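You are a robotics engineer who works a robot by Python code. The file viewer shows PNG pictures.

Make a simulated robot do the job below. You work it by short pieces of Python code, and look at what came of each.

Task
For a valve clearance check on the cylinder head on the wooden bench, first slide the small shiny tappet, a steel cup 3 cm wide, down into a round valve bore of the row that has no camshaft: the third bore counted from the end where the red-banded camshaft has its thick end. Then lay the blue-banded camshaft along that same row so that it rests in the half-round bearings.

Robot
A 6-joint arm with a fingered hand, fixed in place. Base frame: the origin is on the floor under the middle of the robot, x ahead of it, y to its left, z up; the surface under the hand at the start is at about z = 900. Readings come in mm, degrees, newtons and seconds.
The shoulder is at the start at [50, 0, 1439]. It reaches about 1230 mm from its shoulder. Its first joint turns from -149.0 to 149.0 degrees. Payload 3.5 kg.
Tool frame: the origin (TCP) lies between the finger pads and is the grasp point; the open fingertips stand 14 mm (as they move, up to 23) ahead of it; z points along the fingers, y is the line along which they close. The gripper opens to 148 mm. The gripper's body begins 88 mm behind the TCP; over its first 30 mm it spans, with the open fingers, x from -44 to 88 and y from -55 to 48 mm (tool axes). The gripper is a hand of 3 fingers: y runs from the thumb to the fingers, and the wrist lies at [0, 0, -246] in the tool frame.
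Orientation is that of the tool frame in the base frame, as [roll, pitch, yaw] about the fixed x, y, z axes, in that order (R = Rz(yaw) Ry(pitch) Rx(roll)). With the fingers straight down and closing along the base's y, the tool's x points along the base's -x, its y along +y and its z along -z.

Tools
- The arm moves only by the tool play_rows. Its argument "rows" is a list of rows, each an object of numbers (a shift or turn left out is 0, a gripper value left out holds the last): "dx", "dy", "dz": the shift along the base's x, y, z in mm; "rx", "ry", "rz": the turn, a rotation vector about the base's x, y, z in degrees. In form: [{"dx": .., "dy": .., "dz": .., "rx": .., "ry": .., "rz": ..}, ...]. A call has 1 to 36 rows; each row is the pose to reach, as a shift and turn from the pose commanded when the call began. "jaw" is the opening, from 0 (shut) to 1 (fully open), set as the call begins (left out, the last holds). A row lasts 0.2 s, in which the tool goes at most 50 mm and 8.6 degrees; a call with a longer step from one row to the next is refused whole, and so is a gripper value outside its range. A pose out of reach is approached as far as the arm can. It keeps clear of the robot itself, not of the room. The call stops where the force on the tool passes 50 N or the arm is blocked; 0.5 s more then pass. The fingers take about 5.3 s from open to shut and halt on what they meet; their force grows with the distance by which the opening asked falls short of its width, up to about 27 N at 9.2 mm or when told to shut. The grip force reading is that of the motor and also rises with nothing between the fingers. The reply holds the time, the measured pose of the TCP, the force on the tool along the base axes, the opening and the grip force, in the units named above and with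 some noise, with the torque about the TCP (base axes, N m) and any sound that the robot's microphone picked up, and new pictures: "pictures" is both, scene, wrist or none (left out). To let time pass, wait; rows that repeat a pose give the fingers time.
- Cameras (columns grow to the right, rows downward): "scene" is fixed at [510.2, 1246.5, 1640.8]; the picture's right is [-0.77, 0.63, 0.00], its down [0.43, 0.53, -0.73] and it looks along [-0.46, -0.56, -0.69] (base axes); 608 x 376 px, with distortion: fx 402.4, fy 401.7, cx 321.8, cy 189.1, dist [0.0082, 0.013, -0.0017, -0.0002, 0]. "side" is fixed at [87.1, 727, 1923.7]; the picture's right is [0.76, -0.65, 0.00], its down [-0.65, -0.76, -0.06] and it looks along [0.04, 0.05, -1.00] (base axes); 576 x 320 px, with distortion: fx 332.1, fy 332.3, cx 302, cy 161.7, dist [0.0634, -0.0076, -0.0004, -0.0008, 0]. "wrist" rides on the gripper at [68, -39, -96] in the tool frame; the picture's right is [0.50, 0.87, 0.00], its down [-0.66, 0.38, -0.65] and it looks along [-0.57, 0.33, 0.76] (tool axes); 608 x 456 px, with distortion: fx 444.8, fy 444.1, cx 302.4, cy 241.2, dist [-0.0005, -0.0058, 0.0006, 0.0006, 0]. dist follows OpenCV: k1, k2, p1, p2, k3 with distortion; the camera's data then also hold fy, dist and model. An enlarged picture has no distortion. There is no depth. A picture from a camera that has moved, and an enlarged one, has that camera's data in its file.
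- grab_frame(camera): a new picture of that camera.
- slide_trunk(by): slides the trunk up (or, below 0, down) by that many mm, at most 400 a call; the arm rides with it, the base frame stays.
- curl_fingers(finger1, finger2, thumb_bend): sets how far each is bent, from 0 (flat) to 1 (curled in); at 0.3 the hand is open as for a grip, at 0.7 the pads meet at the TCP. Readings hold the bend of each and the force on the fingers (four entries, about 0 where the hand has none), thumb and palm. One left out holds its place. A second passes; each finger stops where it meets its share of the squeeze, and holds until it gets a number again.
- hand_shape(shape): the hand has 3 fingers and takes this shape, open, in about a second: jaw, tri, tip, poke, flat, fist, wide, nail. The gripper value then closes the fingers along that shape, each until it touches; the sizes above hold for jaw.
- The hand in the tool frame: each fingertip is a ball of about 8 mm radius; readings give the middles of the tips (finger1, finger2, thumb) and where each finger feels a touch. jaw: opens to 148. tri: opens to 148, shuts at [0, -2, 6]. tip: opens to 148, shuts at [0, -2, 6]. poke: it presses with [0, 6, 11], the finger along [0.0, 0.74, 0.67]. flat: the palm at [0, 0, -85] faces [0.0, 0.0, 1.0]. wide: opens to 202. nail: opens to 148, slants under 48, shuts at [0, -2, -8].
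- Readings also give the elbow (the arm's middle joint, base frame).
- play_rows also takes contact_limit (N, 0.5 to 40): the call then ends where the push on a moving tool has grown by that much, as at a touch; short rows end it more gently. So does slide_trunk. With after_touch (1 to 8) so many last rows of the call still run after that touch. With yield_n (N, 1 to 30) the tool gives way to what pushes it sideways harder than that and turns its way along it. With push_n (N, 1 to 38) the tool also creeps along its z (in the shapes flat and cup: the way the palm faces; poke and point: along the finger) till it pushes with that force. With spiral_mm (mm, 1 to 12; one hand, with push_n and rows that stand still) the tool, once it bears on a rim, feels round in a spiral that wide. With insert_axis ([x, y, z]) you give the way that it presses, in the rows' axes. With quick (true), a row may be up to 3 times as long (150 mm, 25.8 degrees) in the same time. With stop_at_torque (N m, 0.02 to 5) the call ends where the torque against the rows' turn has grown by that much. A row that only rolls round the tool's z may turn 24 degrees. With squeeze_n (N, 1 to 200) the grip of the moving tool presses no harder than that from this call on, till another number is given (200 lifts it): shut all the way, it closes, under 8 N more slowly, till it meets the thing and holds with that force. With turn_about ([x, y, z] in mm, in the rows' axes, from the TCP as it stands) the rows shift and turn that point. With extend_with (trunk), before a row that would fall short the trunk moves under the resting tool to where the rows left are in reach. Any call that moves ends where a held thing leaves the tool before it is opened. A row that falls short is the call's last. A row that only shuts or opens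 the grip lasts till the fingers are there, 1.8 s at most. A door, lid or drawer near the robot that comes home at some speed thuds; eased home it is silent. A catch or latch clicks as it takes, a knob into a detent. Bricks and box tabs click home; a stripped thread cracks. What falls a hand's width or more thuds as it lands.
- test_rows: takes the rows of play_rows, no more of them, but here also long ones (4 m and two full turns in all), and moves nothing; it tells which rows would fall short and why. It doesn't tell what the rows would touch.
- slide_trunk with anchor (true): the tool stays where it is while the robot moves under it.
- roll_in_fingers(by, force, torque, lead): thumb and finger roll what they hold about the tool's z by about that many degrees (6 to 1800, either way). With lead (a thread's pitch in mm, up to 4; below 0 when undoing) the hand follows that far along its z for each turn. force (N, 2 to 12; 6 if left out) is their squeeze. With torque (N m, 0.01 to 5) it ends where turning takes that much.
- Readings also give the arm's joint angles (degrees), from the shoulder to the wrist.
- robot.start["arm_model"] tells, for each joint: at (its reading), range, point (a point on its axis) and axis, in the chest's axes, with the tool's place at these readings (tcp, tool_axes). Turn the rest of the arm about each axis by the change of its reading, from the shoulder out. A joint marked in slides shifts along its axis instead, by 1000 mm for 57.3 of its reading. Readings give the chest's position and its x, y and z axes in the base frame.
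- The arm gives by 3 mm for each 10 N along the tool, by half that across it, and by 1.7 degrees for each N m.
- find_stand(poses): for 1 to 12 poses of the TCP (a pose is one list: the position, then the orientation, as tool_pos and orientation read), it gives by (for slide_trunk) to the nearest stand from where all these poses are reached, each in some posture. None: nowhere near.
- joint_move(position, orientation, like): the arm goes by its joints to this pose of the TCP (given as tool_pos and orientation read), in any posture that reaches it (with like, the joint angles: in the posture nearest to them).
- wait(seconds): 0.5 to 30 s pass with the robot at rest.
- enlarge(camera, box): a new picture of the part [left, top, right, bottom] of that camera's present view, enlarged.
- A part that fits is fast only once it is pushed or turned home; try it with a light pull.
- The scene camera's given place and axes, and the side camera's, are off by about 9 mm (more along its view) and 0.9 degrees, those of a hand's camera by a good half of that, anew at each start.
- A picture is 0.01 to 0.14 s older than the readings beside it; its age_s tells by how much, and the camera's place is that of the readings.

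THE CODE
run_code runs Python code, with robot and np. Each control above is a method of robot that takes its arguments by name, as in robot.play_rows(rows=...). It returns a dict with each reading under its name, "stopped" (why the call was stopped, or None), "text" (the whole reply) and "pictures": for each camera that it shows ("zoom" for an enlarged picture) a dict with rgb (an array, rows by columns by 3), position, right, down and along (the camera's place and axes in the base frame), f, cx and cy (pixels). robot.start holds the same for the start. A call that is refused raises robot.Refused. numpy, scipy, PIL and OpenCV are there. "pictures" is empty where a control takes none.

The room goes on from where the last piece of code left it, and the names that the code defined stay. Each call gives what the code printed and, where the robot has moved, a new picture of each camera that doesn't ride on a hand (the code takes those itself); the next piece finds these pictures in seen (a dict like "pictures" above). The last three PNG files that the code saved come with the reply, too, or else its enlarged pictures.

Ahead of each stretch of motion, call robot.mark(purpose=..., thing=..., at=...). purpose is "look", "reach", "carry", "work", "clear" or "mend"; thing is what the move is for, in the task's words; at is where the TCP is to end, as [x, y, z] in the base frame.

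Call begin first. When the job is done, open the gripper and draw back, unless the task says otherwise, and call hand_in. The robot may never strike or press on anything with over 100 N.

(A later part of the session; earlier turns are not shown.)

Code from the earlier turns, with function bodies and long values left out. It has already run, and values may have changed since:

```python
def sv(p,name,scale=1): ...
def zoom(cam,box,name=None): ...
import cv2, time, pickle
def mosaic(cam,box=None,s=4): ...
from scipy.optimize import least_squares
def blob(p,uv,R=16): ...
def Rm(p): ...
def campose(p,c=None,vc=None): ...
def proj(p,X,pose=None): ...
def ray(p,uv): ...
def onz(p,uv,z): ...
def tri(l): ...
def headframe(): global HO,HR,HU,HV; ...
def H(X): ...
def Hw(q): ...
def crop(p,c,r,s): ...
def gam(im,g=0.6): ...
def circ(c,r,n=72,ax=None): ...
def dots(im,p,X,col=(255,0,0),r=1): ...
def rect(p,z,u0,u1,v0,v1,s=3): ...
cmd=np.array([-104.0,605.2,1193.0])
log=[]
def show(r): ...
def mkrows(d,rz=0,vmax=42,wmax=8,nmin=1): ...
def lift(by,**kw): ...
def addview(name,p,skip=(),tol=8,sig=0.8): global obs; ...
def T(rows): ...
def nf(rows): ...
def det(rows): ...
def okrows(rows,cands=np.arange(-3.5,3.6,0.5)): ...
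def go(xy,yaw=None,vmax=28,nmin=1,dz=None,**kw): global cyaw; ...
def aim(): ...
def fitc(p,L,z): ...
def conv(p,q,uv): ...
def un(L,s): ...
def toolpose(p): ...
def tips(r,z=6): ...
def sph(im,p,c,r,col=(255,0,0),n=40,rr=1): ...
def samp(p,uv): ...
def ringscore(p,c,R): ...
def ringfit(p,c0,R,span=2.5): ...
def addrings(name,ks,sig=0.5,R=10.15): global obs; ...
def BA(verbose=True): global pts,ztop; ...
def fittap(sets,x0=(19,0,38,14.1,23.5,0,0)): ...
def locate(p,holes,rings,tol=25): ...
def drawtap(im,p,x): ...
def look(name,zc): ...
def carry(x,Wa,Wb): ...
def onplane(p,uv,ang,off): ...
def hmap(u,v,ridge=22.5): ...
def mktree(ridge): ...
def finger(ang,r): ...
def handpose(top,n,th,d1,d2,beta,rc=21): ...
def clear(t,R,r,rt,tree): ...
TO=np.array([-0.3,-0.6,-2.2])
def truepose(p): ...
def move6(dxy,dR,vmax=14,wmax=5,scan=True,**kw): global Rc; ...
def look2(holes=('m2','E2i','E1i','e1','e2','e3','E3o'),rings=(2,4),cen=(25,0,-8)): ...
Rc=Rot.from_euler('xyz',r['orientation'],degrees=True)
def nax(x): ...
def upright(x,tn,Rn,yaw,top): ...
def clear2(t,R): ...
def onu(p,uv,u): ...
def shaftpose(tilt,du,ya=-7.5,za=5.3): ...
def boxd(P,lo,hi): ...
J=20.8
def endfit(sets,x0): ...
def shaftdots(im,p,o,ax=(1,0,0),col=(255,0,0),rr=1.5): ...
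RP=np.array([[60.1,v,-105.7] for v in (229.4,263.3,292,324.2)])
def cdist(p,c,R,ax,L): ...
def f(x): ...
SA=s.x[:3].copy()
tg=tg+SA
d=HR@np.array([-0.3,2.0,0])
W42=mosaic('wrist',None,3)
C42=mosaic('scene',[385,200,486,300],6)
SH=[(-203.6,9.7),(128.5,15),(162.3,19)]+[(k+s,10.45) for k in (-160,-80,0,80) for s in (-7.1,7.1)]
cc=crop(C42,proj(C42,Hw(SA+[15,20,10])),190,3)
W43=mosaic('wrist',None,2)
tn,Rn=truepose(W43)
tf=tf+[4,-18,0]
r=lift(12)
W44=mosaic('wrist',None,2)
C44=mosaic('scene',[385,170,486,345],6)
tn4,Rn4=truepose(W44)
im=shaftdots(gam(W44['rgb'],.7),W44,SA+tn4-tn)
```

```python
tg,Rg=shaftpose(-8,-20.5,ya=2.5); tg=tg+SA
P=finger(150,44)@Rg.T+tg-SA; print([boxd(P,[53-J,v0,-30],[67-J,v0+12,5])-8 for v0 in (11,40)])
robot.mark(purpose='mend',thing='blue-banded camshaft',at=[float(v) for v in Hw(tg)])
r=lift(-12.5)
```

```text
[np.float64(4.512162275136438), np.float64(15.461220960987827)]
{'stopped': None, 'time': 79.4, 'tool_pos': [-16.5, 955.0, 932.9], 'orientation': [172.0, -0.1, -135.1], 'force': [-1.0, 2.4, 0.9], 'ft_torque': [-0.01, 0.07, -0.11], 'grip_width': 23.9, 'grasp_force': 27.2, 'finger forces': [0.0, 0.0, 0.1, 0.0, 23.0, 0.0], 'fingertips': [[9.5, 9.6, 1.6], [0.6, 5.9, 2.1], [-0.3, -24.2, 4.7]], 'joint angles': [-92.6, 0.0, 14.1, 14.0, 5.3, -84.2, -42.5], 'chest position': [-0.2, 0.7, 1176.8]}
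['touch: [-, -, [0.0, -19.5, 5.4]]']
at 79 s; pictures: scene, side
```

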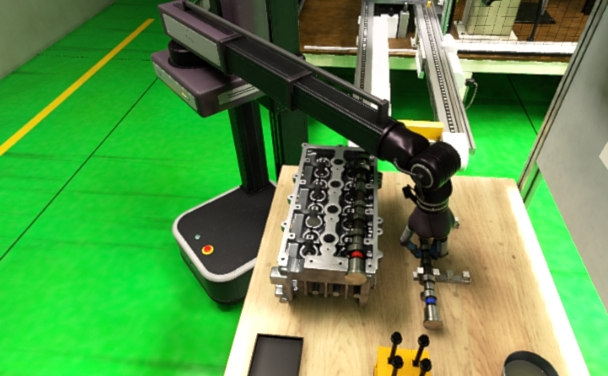

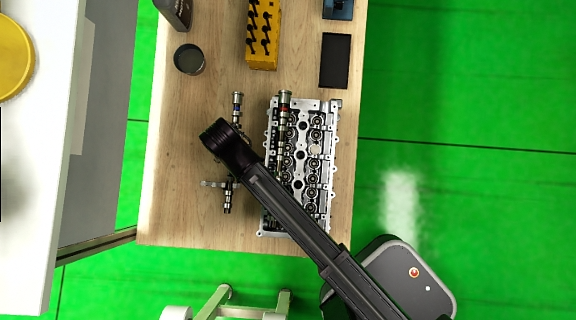

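```python
r=show(robot.curl_fingers(finger1=0.505,finger2=0.505,thumb_bend=0.58)); print(r['bend'])
W45=mosaic('wrist',None,2); W45['rd']=r
im=shaftdots(gam(W45['rgb'],.7),W45,SA); dots(im,W45,Hw(RP),(0,0,255),3); sv(im,'a.png')
tn,Rn=truepose(W45); print([(tn+Rn@q-SA).round(1) for q in np.array(log[-1]['fingertips'])],'axis in tool',(SA-tn)@Rn)
```

```text
{'stopped': None, 'time': 81.0, 'tool_pos': [-13.7, 953.2, 930.1], 'orientation': [172.4, 0.1, -135.2], 'force': [1.1, -2.3, -0.3], 'ft_torque': [-0.01, 0.01, -0.06], 'grip_width': 51.3, 'grasp_force': 1.4, 'finger forces': [0.0, 2.8, 0.0, 0.0, 0.0, 0.0], 'fingertips': [[39.3, 22.2, 6.0], [-38.3, 25.4, 6.9], [-0.5, -31.7, 5.6]], 'joint angles': [-92.6, 0.0, 14.1, 14.0, 5.2, -84.4, -42.6], 'chest position': [0.3, 0.3, 1174.4]}
['mean force: [-2.77, 0.29, 1.87]', 'touch: [-, [-40.5, 34.3, 3.7], -]']
[0.5, 0.49, 0.57]
[array([-44.5,  29. ,   1.2]), array([33.1, 31.9,  0.8]), array([ -5. , -24.7,  -5.5])] axis in tool [-5.38 -6.5   3.42]
at 81 s; pictures: scene, side, a.png
```

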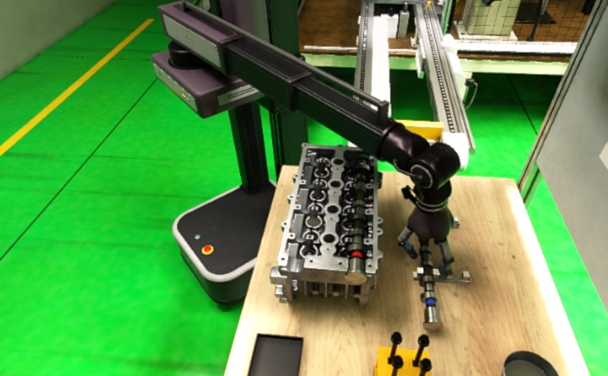

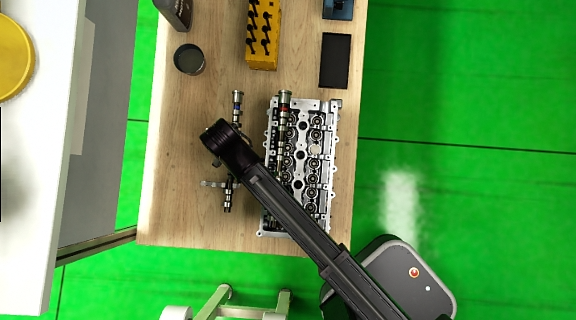

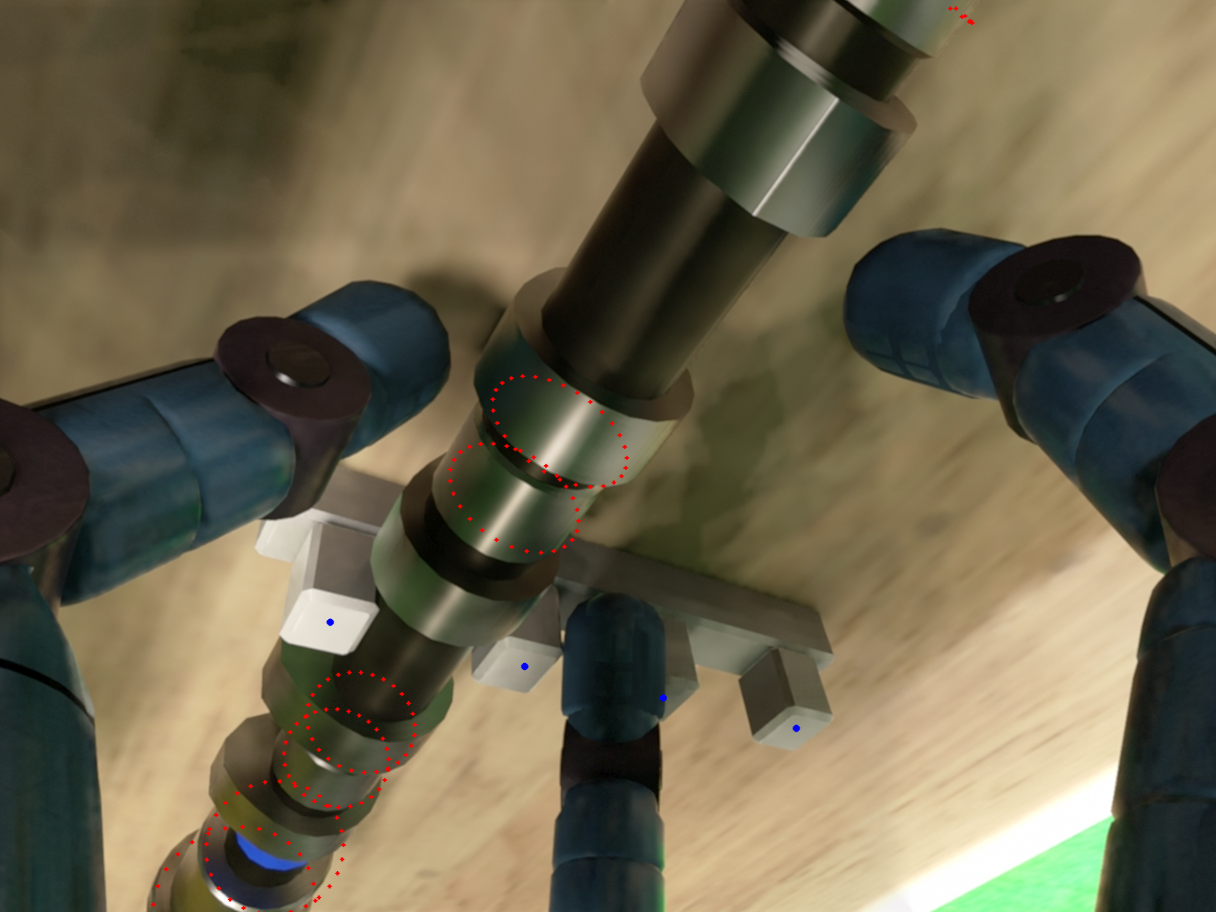

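```python
import inspect
print(SH); print(SA); print(RP)
W46=robot.grab_frame(camera='wrist')
print(W46['text'])
print(W46.keys())
p=W46['pictures']['wrist']
sv(p['rgb'],'w46.png',2)
```

```text
[(-203.6, 9.7), (128.5, 15), (162.3, 19), (-167.1, 10.45), (-152.9, 10.45), (-87.1, 10.45), (-72.9, 10.45), (-7.1, 10.45), (7.1, 10.45), (72.9, 10.45), (87.1, 10.45)]
[  20.14  245.78 -110.29]
[[  60.1  229.4 -105.7]
 [  60.1  263.3 -105.7]
 [  60.1  292.  -105.7]
 [  60.1  324.2 -105.7]]
taken
dict_keys(['stopped', 'text', 'taken', 'pictures'])
at 81 s; pictures: w46.png
```

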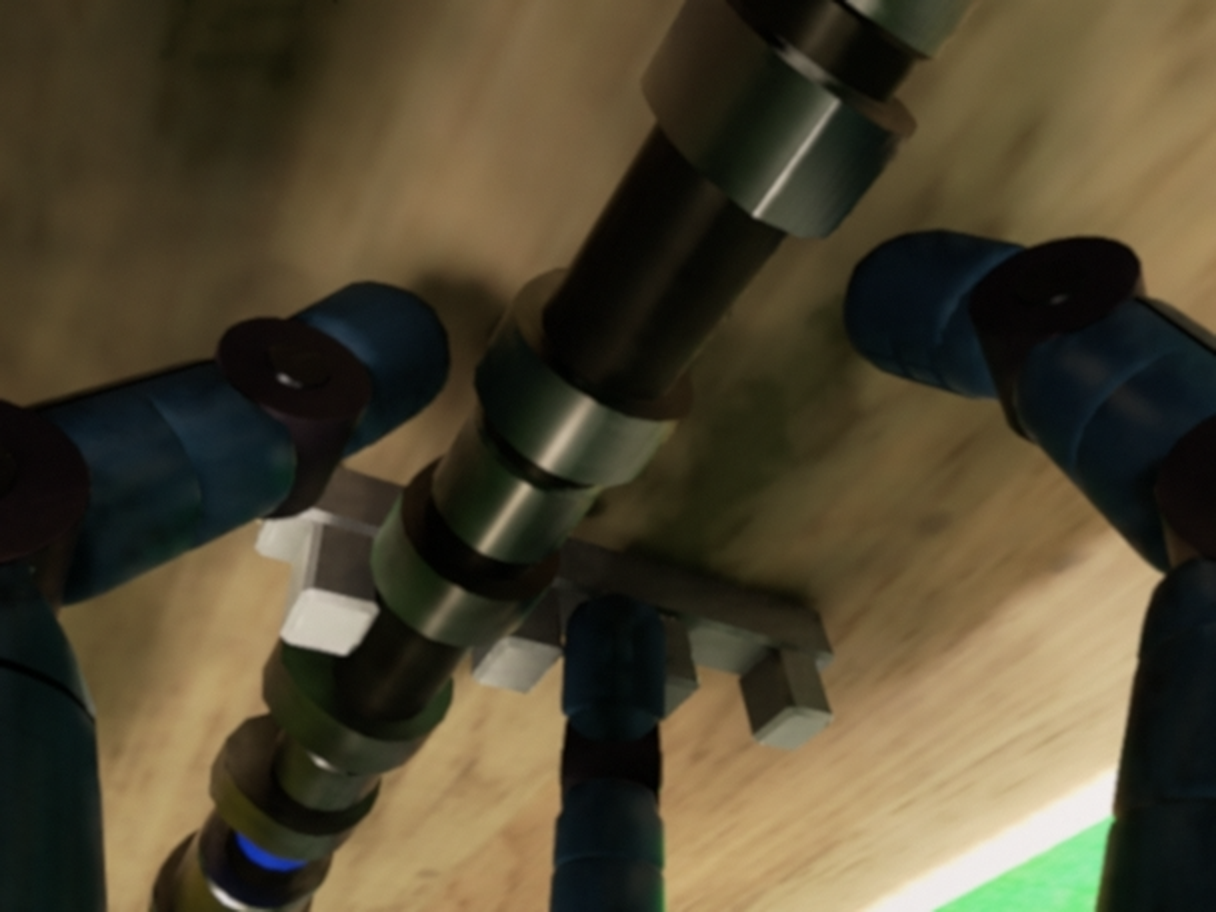

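```python
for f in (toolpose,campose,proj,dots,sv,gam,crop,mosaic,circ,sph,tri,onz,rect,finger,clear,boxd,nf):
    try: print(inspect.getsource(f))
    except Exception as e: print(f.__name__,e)
print(log[-1]['text'])
print(type(W45), W45.keys())
print(TO, Rc.as_euler('xyz',degrees=True), cmd)
```

```text
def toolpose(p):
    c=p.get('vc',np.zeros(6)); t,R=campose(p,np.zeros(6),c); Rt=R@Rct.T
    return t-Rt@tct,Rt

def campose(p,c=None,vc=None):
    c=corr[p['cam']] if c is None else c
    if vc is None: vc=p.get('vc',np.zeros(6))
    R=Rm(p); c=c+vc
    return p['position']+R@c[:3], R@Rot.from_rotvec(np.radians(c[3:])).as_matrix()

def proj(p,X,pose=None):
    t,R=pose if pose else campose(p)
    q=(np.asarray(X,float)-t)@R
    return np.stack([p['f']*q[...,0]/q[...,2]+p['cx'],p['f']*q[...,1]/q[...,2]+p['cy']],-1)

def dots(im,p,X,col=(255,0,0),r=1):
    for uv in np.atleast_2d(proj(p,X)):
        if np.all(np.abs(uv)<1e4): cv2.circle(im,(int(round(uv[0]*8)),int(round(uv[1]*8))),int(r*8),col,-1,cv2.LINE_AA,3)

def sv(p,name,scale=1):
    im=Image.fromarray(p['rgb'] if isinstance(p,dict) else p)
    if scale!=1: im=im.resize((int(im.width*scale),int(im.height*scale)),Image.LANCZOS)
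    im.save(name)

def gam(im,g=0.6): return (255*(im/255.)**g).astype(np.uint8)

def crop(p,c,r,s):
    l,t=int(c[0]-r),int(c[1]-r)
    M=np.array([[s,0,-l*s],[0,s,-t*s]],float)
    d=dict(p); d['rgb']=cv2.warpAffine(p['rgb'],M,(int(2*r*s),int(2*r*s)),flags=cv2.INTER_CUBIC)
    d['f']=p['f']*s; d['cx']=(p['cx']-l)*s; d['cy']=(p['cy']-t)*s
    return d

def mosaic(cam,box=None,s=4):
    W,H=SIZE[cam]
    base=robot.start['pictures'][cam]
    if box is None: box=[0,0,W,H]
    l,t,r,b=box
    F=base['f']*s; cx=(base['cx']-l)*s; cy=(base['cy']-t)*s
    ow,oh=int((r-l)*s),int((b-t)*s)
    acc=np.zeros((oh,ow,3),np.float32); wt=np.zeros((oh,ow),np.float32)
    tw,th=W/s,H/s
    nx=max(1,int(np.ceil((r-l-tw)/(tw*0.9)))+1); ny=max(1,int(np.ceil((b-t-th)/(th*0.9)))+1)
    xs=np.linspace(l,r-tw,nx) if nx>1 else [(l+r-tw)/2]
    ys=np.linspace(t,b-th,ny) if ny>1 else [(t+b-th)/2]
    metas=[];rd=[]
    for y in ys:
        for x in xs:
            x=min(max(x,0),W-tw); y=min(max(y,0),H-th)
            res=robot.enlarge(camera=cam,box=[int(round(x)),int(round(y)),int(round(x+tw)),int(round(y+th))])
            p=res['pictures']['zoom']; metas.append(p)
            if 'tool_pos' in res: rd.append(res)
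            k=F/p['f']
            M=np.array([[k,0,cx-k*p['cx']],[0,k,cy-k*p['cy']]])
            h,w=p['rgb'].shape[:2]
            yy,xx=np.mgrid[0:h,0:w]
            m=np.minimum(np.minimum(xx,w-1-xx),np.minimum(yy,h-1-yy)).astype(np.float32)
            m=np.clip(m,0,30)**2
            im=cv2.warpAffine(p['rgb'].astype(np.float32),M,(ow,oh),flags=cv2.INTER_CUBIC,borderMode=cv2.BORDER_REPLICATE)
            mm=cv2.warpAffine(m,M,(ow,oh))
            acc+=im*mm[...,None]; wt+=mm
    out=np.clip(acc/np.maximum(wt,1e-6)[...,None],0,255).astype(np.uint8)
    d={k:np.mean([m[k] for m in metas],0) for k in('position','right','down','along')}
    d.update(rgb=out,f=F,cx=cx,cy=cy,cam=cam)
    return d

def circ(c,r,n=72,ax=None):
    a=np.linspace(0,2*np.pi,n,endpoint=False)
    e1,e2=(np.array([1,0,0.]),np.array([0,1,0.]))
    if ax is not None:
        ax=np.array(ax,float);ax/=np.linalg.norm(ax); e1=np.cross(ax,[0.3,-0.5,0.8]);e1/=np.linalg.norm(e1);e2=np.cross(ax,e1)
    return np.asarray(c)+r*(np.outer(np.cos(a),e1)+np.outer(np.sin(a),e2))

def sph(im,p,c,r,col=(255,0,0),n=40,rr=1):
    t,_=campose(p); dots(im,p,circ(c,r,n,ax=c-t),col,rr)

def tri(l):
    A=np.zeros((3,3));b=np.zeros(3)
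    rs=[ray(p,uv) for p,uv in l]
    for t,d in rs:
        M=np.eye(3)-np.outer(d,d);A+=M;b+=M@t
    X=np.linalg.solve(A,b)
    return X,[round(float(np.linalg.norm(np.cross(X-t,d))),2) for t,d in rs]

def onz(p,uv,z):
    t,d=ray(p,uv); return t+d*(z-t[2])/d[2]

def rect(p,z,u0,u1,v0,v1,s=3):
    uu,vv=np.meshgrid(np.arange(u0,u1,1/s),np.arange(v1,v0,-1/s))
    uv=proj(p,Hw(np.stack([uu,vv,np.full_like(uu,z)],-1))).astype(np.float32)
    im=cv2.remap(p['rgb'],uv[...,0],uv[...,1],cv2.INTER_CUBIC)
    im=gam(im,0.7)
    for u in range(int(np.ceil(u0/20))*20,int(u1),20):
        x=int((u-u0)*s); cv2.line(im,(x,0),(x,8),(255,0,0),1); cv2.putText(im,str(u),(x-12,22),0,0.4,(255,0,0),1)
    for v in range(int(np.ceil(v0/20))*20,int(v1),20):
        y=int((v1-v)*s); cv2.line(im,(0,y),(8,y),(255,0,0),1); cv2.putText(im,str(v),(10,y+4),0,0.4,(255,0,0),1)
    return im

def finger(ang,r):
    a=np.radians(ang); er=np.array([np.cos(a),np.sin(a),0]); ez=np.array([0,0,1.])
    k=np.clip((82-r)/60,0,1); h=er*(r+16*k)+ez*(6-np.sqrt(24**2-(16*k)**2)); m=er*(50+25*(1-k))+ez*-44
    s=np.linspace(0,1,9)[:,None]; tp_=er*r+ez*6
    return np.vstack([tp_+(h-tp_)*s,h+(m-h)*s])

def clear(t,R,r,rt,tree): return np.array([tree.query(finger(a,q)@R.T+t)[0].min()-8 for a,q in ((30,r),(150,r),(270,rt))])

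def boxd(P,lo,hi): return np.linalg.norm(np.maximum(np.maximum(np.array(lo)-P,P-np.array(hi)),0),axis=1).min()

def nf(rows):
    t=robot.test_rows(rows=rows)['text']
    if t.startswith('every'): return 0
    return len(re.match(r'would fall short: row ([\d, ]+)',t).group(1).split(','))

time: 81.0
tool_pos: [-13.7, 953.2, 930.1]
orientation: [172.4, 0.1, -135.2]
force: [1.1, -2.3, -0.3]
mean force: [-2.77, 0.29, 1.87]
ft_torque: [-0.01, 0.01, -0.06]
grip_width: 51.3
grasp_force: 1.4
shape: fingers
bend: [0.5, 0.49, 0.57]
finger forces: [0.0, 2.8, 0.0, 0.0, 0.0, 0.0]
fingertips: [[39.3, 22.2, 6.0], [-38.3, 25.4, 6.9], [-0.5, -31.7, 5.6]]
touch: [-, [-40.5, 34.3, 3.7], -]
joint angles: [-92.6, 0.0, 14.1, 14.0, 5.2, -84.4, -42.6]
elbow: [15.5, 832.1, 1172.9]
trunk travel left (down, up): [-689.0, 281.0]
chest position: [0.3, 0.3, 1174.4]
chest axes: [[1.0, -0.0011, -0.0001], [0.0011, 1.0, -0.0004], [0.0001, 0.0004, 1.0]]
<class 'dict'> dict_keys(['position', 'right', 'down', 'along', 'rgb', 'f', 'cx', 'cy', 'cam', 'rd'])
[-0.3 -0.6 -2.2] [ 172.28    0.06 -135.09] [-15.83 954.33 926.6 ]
at 81 s; pictures: none, as the robot has not moved
```

```python
W46=mosaic('wrist',None,2)
t,R=truepose(W46); print(t,R, t-SA)
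im=gam(W46['rgb'].copy())
SB=SA+np.array([1.8,-1.8,0])
shaftdots(im,W46,SB)
for tp in log[-1]['fingertips']:
    sph(im,W46,Hw(t+R@np.array(tp)),8,(0,255,0))
dots(im,W46,Hw(RP),(0,0,255),4)
sv(im,'w46.png')
print(R.T@(SB-t))
```

```text
[  14.79  251.8  -106.03] [[-1.    0.    0.  ]
 [ 0.    0.99  0.13]
 [ 0.    0.13 -0.99]] [-5.35  6.02  4.26]
[-7.19 -8.28  3.19]
at 81 s; pictures: w46.png
```

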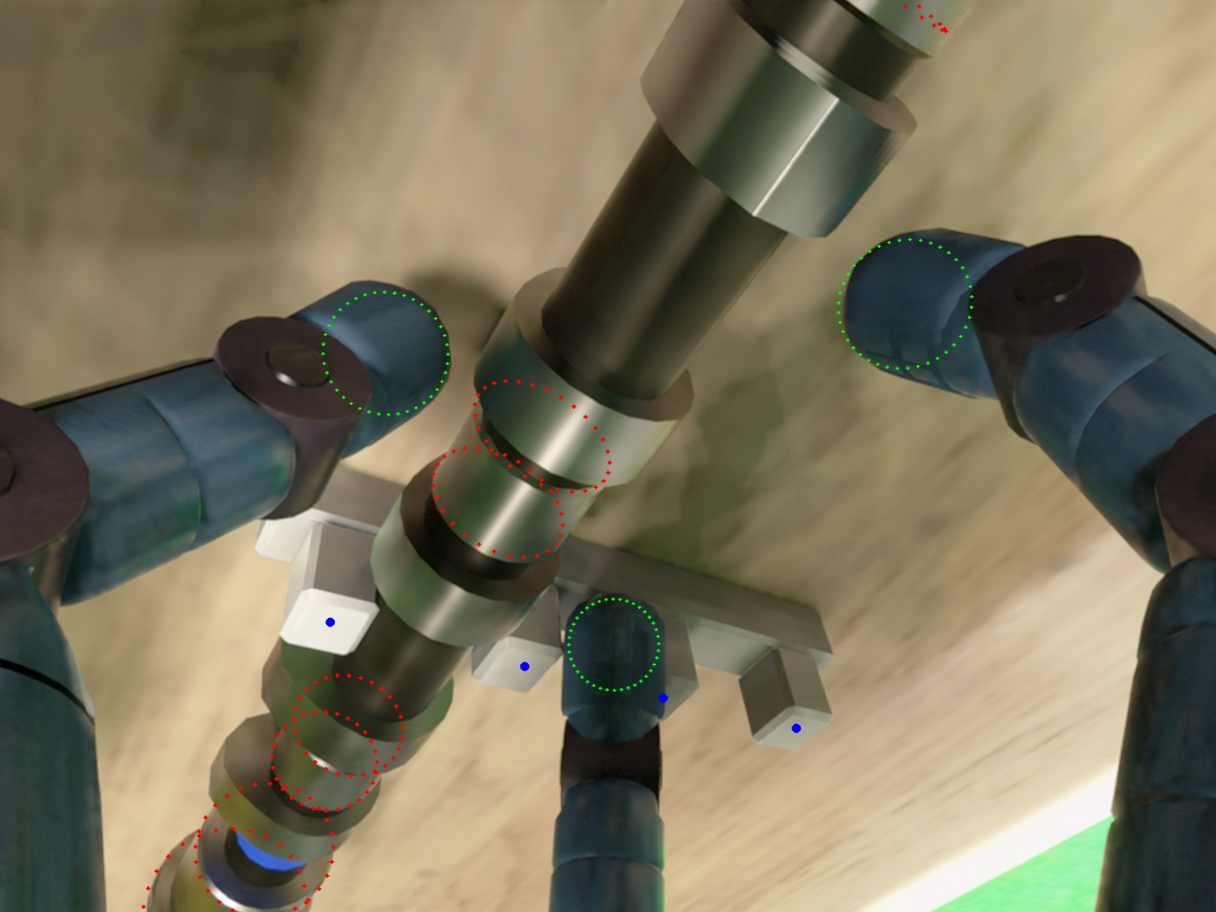

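```python
a=gam(W46['rgb'],0.55)
c1=cv2.resize(a[360:660,380:680],None,fx=3,fy=3,interpolation=cv2.INTER_CUBIC)
c2=cv2.resize(a[0:150,750:1050],None,fx=3,fy=3,interpolation=cv2.INTER_CUBIC)
c3=cv2.resize(a[700:850,200:500],None,fx=3,fy=3,interpolation=cv2.INTER_CUBIC)
sv(np.hstack([c1,np.vstack([c2,c3])]),'c.png')
```

```text
at 81 s; pictures: c.png
```

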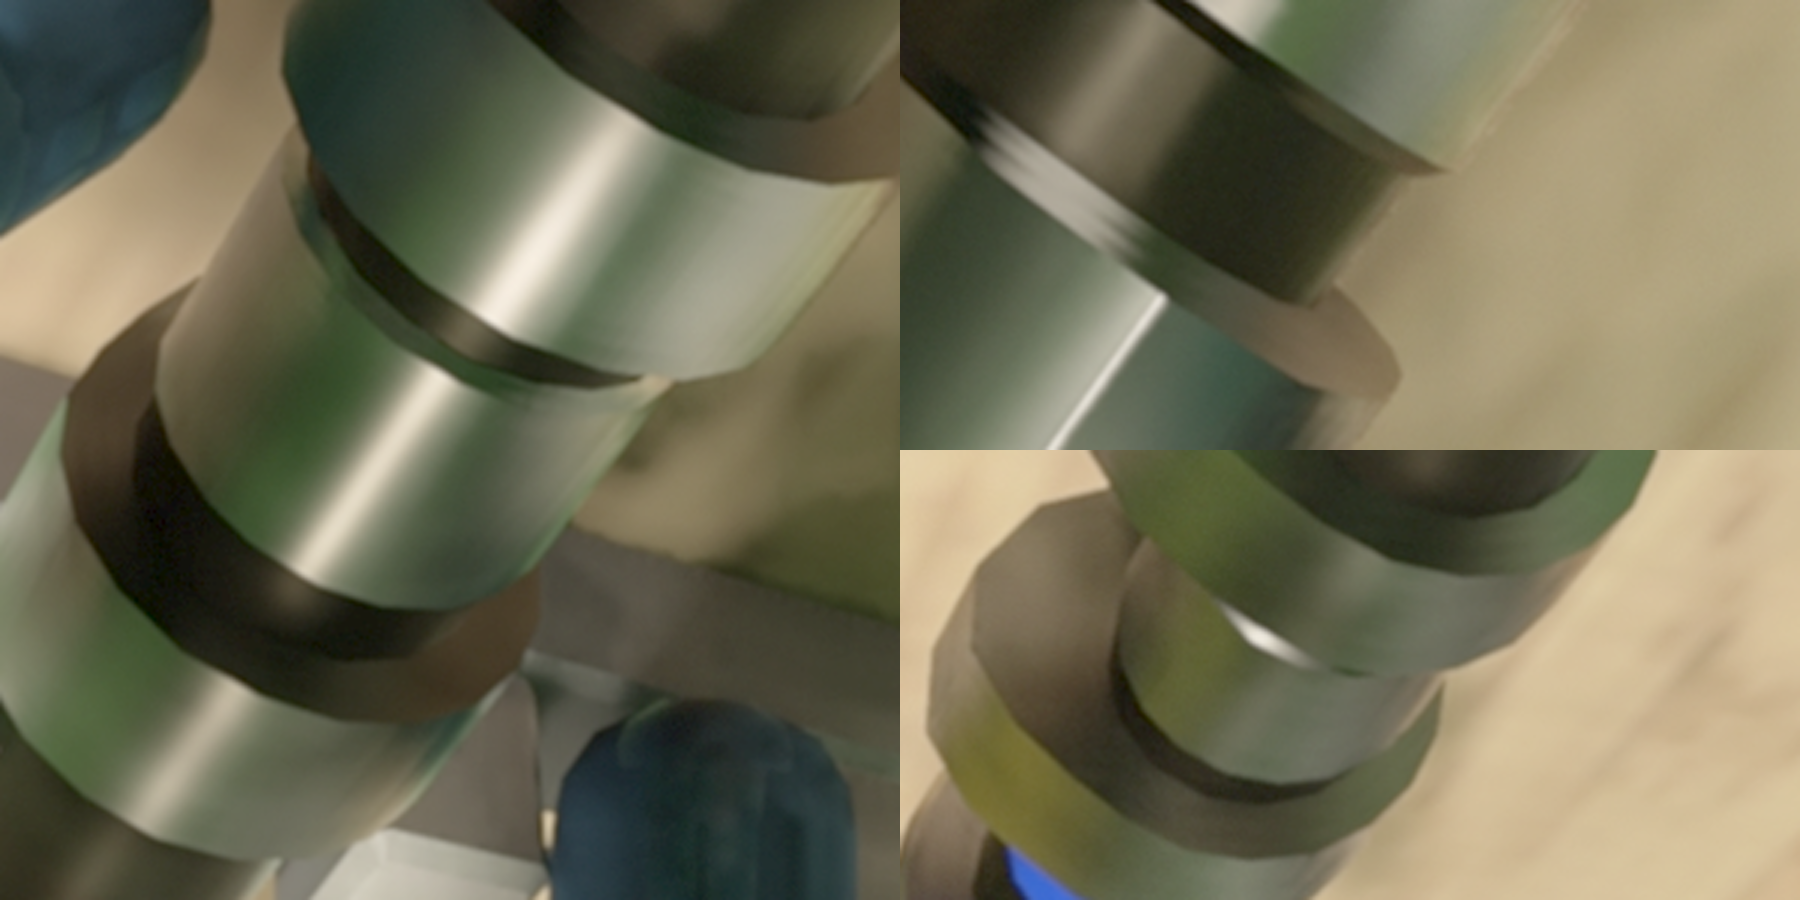

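```python
A1=np.array([(160,350),(157,400),(172,450),(205,503),(250,548),(300,580),(350,602),(400,610),(450,610),(490,598),(530,570)])/3+[380,360]
A0=np.array([(283,175),(292,225),(320,275),(365,325),(420,362),(470,388)])/3+[380,360]
A2=(np.array([(1185,0),(1250,45),(1320,92),(1390,138),(1440,168)])-[900,0])/3+[750,0]
A3=(np.array([(1120,610),(1122,665),(1145,715),(1185,752),(1230,775),(1280,785),(1325,780),(1365,762)])-[900,450])/3+[200,700]
def res(x):
    o=x[:3]; ax=np.array([1,x[3],x[4]]); ax/=np.linalg.norm(ax)
    return np.concatenate([cdist(W46,o+ax*7.05,10.4,ax,A1),cdist(W46,o-ax*7.05,10.4,ax,A0),cdist(W46,o-ax*72.95,10.4,ax,A2),cdist(W46,o+ax*87.05,10.4,ax,A3),[x[4]/0.005]])
s=least_squares(res,[*SB,0,0],x_scale=[1,1,1,.01,.01]); print(s.x,np.degrees(s.x[3:]),s.fun.round(1))
SB=s.x[:3]; print('in tool',R.T@(SB-t))
```

```text
[  24.32  245.01 -111.13   -0.      0.  ] [-0.18  0.08] [ 2.2  1.3  1.   1.1  1.3  1.1  1.3  0.3  0.5  0.7  2.5 -0.2 -0.4 -0.8 -1.  -2.5 -2.9  1.1  0.3 -0.4 -0.5  0.3 -0.   0.1  0.1 -0.7 -0.6 -0.1  0.2
  0.   0.3]
in tool [-9.57 -7.36  4.16]
at 81 s; pictures: none, as the robot has not moved
```

```python
ax=np.array([1,s.x[3],s.x[4]])
for nm,L,d0 in (('lobe-19 -u',[(490,0),(555,65),(660,130),(745,170),(830,183),(895,178)],-25),('lobe-19 +u',[(285,75),(310,150),(360,225),(420,280),(500,335),(600,372),(680,380),(740,368)],-12.5),
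   ('lobe+19 -u',[(62,440),(75,520),(115,585),(180,650),(260,693),(340,720),(430,720)],12.5),('lobe+19 +u',[(0,710),(20,748),(80,798),(150,838),(230,860),(300,858),(375,835)],25)):
    L=np.array(L)/3+[380,360]
    q=least_squares(lambda x:cdist(W46,SB+ax*x[0],x[1],ax,L),[d0,13.3]); print(nm,q.x,q.fun.round(1))
L=np.array([(642,80),(648,108),(700,170),(755,215),(800,237),(825,236)]);q=least_squares(lambda x:cdist(W46,SB+ax*x[0],x[1],ax,L),[-54,13.3]); print(q.x,q.fun.round(1))
# lobe outline on its face plane
for du,L in ((-54.7,[(642,80),(648,108),(700,170),(755,215),(790,236),(825,236)]),(-67,[(727,0),(770,45),(840,97),(865,115),(893,131),(912,134),(916,124),(908,108),(897,97)])):
    out=[]
    for uv in L:
        o,d=ray(W46,uv); o=H(o); d=HR.T@d; X=o+d*((SB[0]+du-o[0])/d[0]); out.append((X-SB)[1:])
    print(du,np.array(out).round(1).tolist())
print('posts', [ (H(onz(W46,uv,Hw([0,0,-106.3])[2]))-SB).round(1) for uv in ((474,680),(525,691),(560,652),(500,640))])
```

```text
lobe-19 -u [-25.57  13.39] [-0.5  0.7 -0.4  0.6 -0.7  0.3]
lobe-19 +u [-13.02  13.08] [-0.5 -0.9  0.1 -0.1  0.7  0.2 -0.1  0.7]
lobe+19 -u [12.32 13.33] [-0.1  0.7  0.3  0.5 -0.9 -0.3 -0.2]
lobe+19 +u [25.19 13.04] [ 0.7  2.2 -0.  -0.6 -1.1 -1.7  0.6]
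[-54.08  13.67] [ 1.  -8.2 -1.4  4.6  5.4 -0.3]
-54.7 [[-11.9, -5.6], [-12.5, 2.7], [-8.2, 12.6], [-2.7, 16.8], [1.4, 17.5], [7.8, 12.3]]
-67 [[-11.5, 3.6], [-8.9, 12.0], [-2.0, 15.3], [0.7, 16.3], [4.5, 15.6], [9.0, 11.4], [12.9, 4.7], [14.9, -1.8], [14.4, -4.3]]
posts [array([43.5, 12.4,  4.8]), array([43.6, 22.4,  4.8]), array([30.6, 22.6,  4.8]), array([31.2, 11.5,  4.8])]
at 81 s; pictures: none, as the robot has not moved
```

```python
path=[(-3.5,0),(-7.5,-1.2),(-10.2,-4),(-11.4,-6.6),(-11.5,-7.5)]
tg=np.array(log[-1]['tool_pos'])+HR@np.array([*path[-1],0])
robot.mark(purpose='mend',thing='blue-banded camshaft',at=[float(x) for x in tg])
rows=[]
for du,dv in path:
    d=HR@np.array([du,dv,0]); rows.append(dict(dx=float(d[0]),dy=float(d[1])))
rows=okrows(rows)
r=show(robot.play_rows(rows=rows))
print([l for l in r['text'].split('\n') if l.startswith(('touch','bend','mean'))])
W47=mosaic('wrist',None,2)
t,R=truepose(W47); print(t-SB,'in tool',R.T@(SB-t))
im=gam(W47['rgb'].copy()); shaftdots(im,W47,SB,ax)
for tp in r['fingertips']: sph(im,W47,Hw(t+R@np.array(tp)),8,(0,255,0))
dots(im,W47,Hw(RP),(0,0,255),4); sv(im,'w47.png')
```

```text
ok [-2.  -1.5 -1.  -0.5  0.   0.5  1.   1.5  2. ] dz 0.0 rows 5
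{'stopped': None, 'time': 82.4, 'tool_pos': [-18.3, 941.0, 929.4], 'orientation': [172.4, -0.1, -135.2], 'force': [-0.3, 0.6, 0.9], 'ft_torque': [0.01, 0.03, 0.0], 'grip_width': 51.9, 'grasp_force': 0.0, 'finger forces': [0.1, 0.1, 0.1, 0.0, 0.0, 0.0], 'fingertips': [[39.3, 22.2, 6.0], [-38.7, 22.3, 6.2], [0.4, -32.9, 6.3]], 'joint angles': [-92.8, 0.0, 13.7, 13.7, 5.2, -84.3, -42.4], 'chest position': [0.1, 0.2, 1174.4]}
["joints allow a turn about the tool's z of: [210.0, -130.0]"]
['bend: [0.5, 0.5, 0.57]']
[-21.75   0.59   4.72] in tool [-21.75  -1.2    4.59]
at 82 s; pictures: scene, side, w47.png
```

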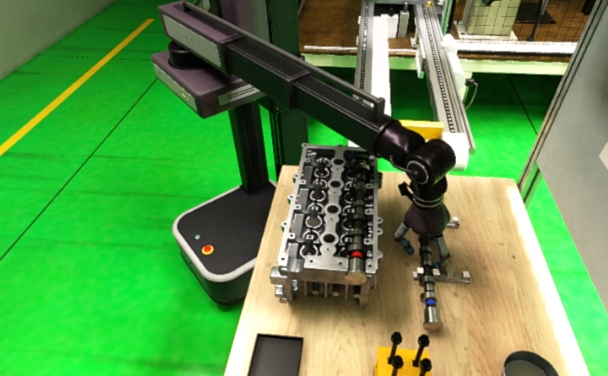

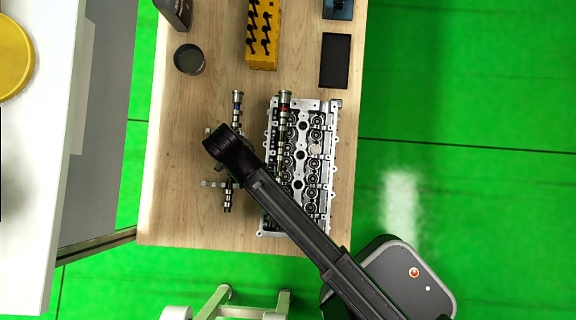

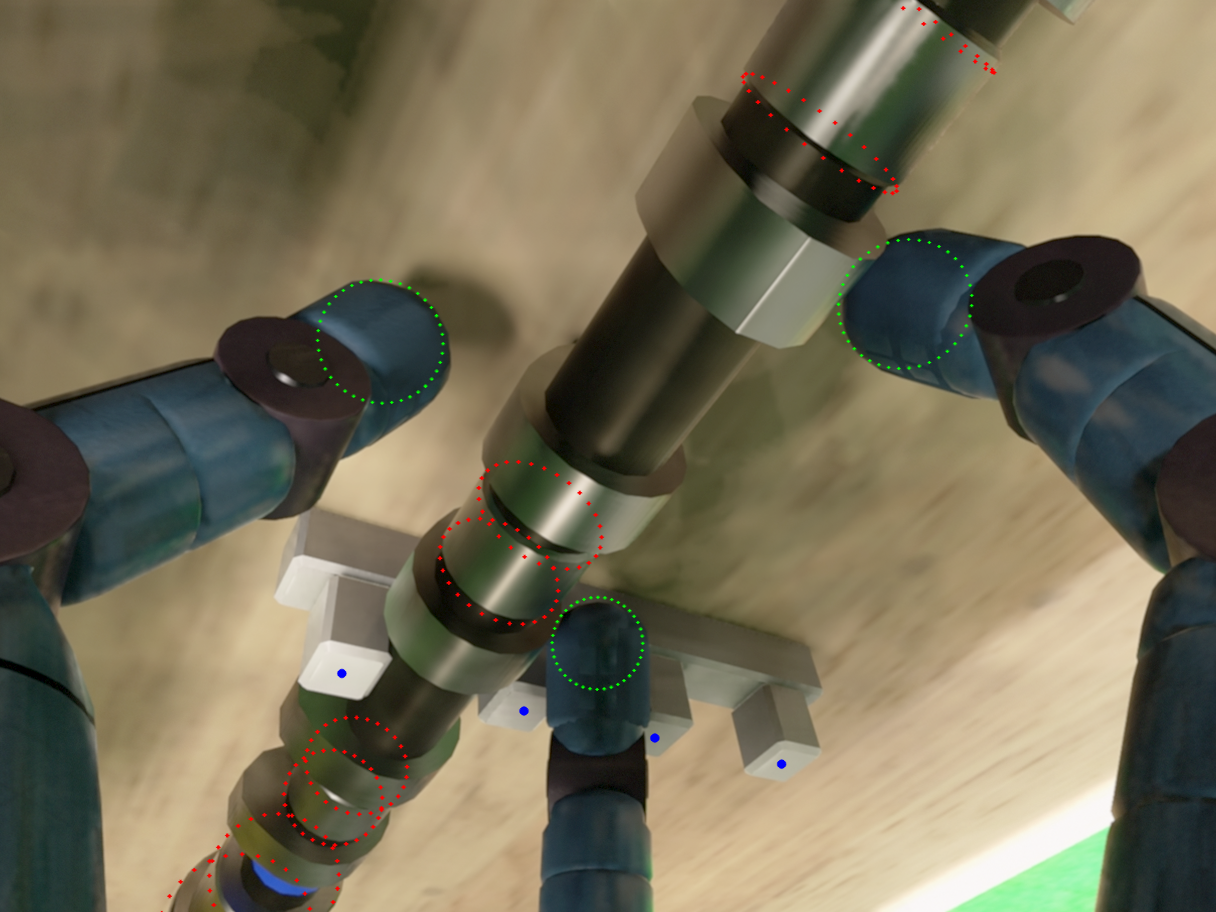

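```python
r=show(robot.curl_fingers(thumb_bend=0.72))
def ex(r): print([l for l in r['text'].split('\n') if l.startswith(('touch','bend','mean','sound'))])
ex(r)
def wshot(name,J=None,axx=None):
    W=mosaic('wrist',None,2); t,R=truepose(W)
    im=gam(W['rgb'].copy())
    if J is not None: shaftdots(im,W,J,axx); print('in tool',R.T@(J-t))
    for tp in log[-1]['fingertips']: sph(im,W,Hw(t+R@np.array(tp)),8,(0,255,0))
    sv(im,name); return W
W48=wshot('w48.png',SB,ax)
```

```text
{'stopped': None, 'time': 83.9, 'tool_pos': [-13.6, 937.8, 928.9], 'orientation': [172.7, 0.0, -135.1], 'force': [4.6, -6.9, -0.2], 'ft_torque': [-0.02, -0.12, 0.04], 'grip_width': 38.9, 'grasp_force': 22.4, 'finger forces': [8.7, 8.9, 0.1, 0.0, 26.4, 0.0], 'fingertips': [[39.0, 24.8, 6.6], [-39.1, 25.4, 5.3], [-0.2, -12.3, 7.2]], 'joint angles': [-92.7, 0.0, 13.7, 13.6, 4.9, -84.6, -42.5], 'chest position': [0.5, 0.2, 1174.4]}
['mean force: [3.0, -4.03, -0.25]', 'touch: [[38.8, 19.9, 5.8], [-38.7, 19.8, 6.3], [-0.4, -7.0, 8.2]]']
['mean force: [3.0, -4.03, -0.25]', 'bend: [0.49, 0.49, 0.69]', 'touch: [[38.8, 19.9, 5.8], [-38.7, 19.8, 6.3], [-0.4, -7.0, 8.2]]']
in tool [-21.67   3.06   5.49]
at 84 s; pictures: scene, side, w48.png
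```

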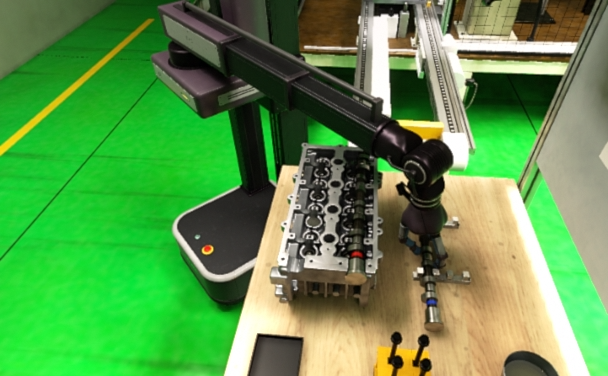

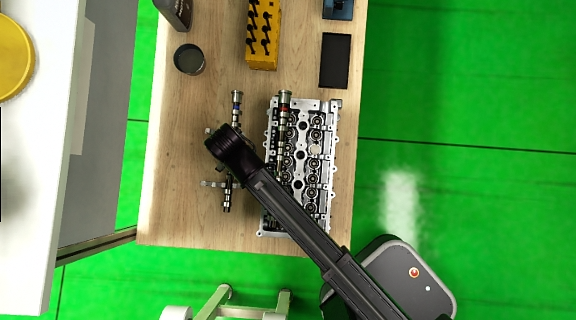

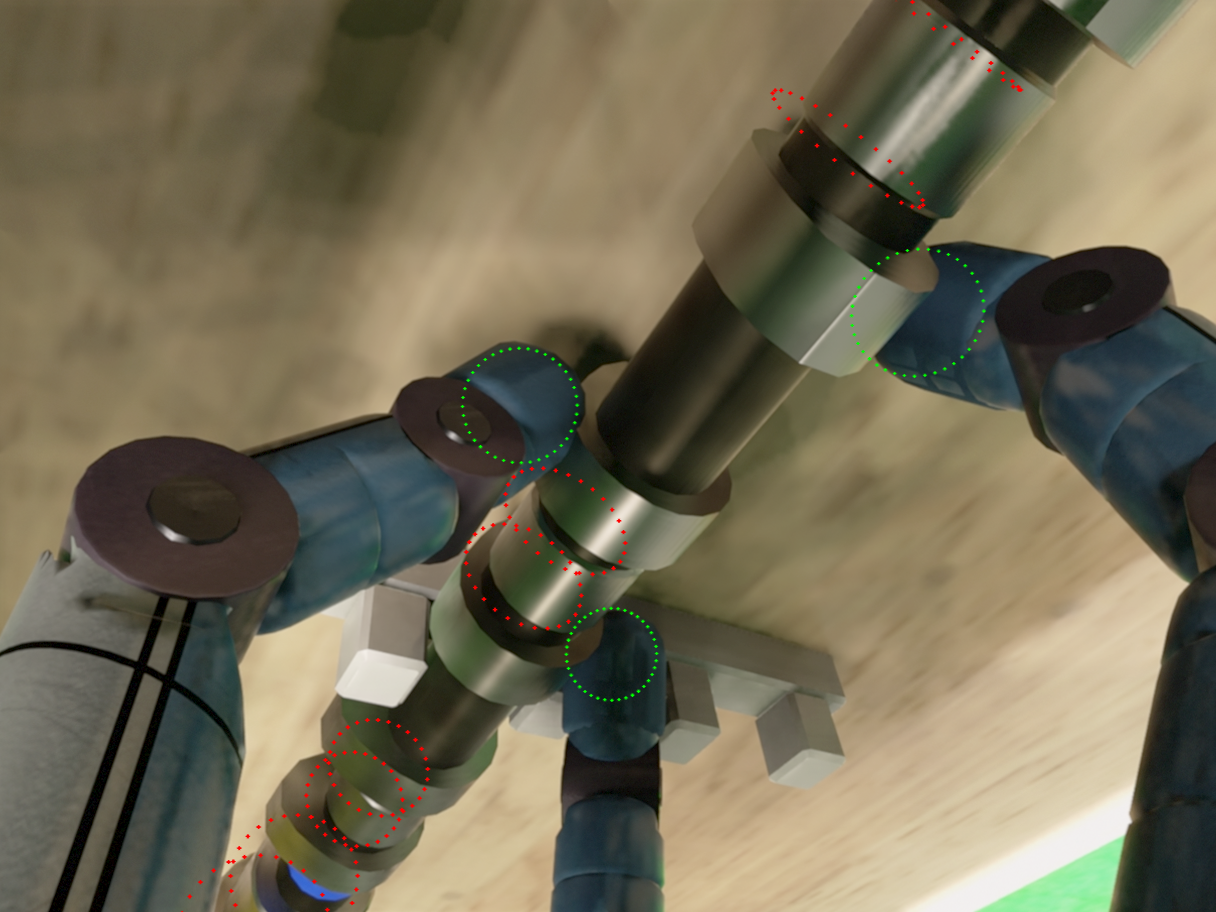

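```python
tg,Rg=shaftpose(24,-21.5,7.5,6)
robot.mark(purpose='carry',thing='blue-banded camshaft',at=[float(x) for x in Hw(tg+np.array([4,-18,0]))])
r=lift(20); ex(r)
W49=wshot('w49.png',SB+np.array([0,5,20]),ax)
S49=mosaic('scene',[385,170,486,345],6); sv(S49,'s49.png')
```

```text
{'stopped': 'the held thing left the tool; the commanded pose is now the measured one', 'time': 85.2, 'tool_pos': [-17.7, 940.7, 949.0], 'orientation': [172.3, 0.0, -135.1], 'force': [0.4, 0.2, 0.2], 'ft_torque': [-0.03, -0.01, 0.01], 'grip_width': 31.4, 'grasp_force': 0.0, 'finger forces': [0.0, 0.1, 0.1, 0.1, 0.1, 0.0], 'fingertips': [[38.5, 23.3, 6.1], [-39.1, 21.4, 5.6], [-0.2, -0.1, 1.0]], 'joint angles': [-92.7, 0.0, 13.7, 13.7, 5.2, -84.3, -42.4], 'chest position': [0.1, 0.3, 1193.3]}
['bend: [0.5, 0.5, 0.73]']
in tool [-21.03   4.07   5.76]
at 85 s; pictures: scene, side, w49.png, s49.png
```

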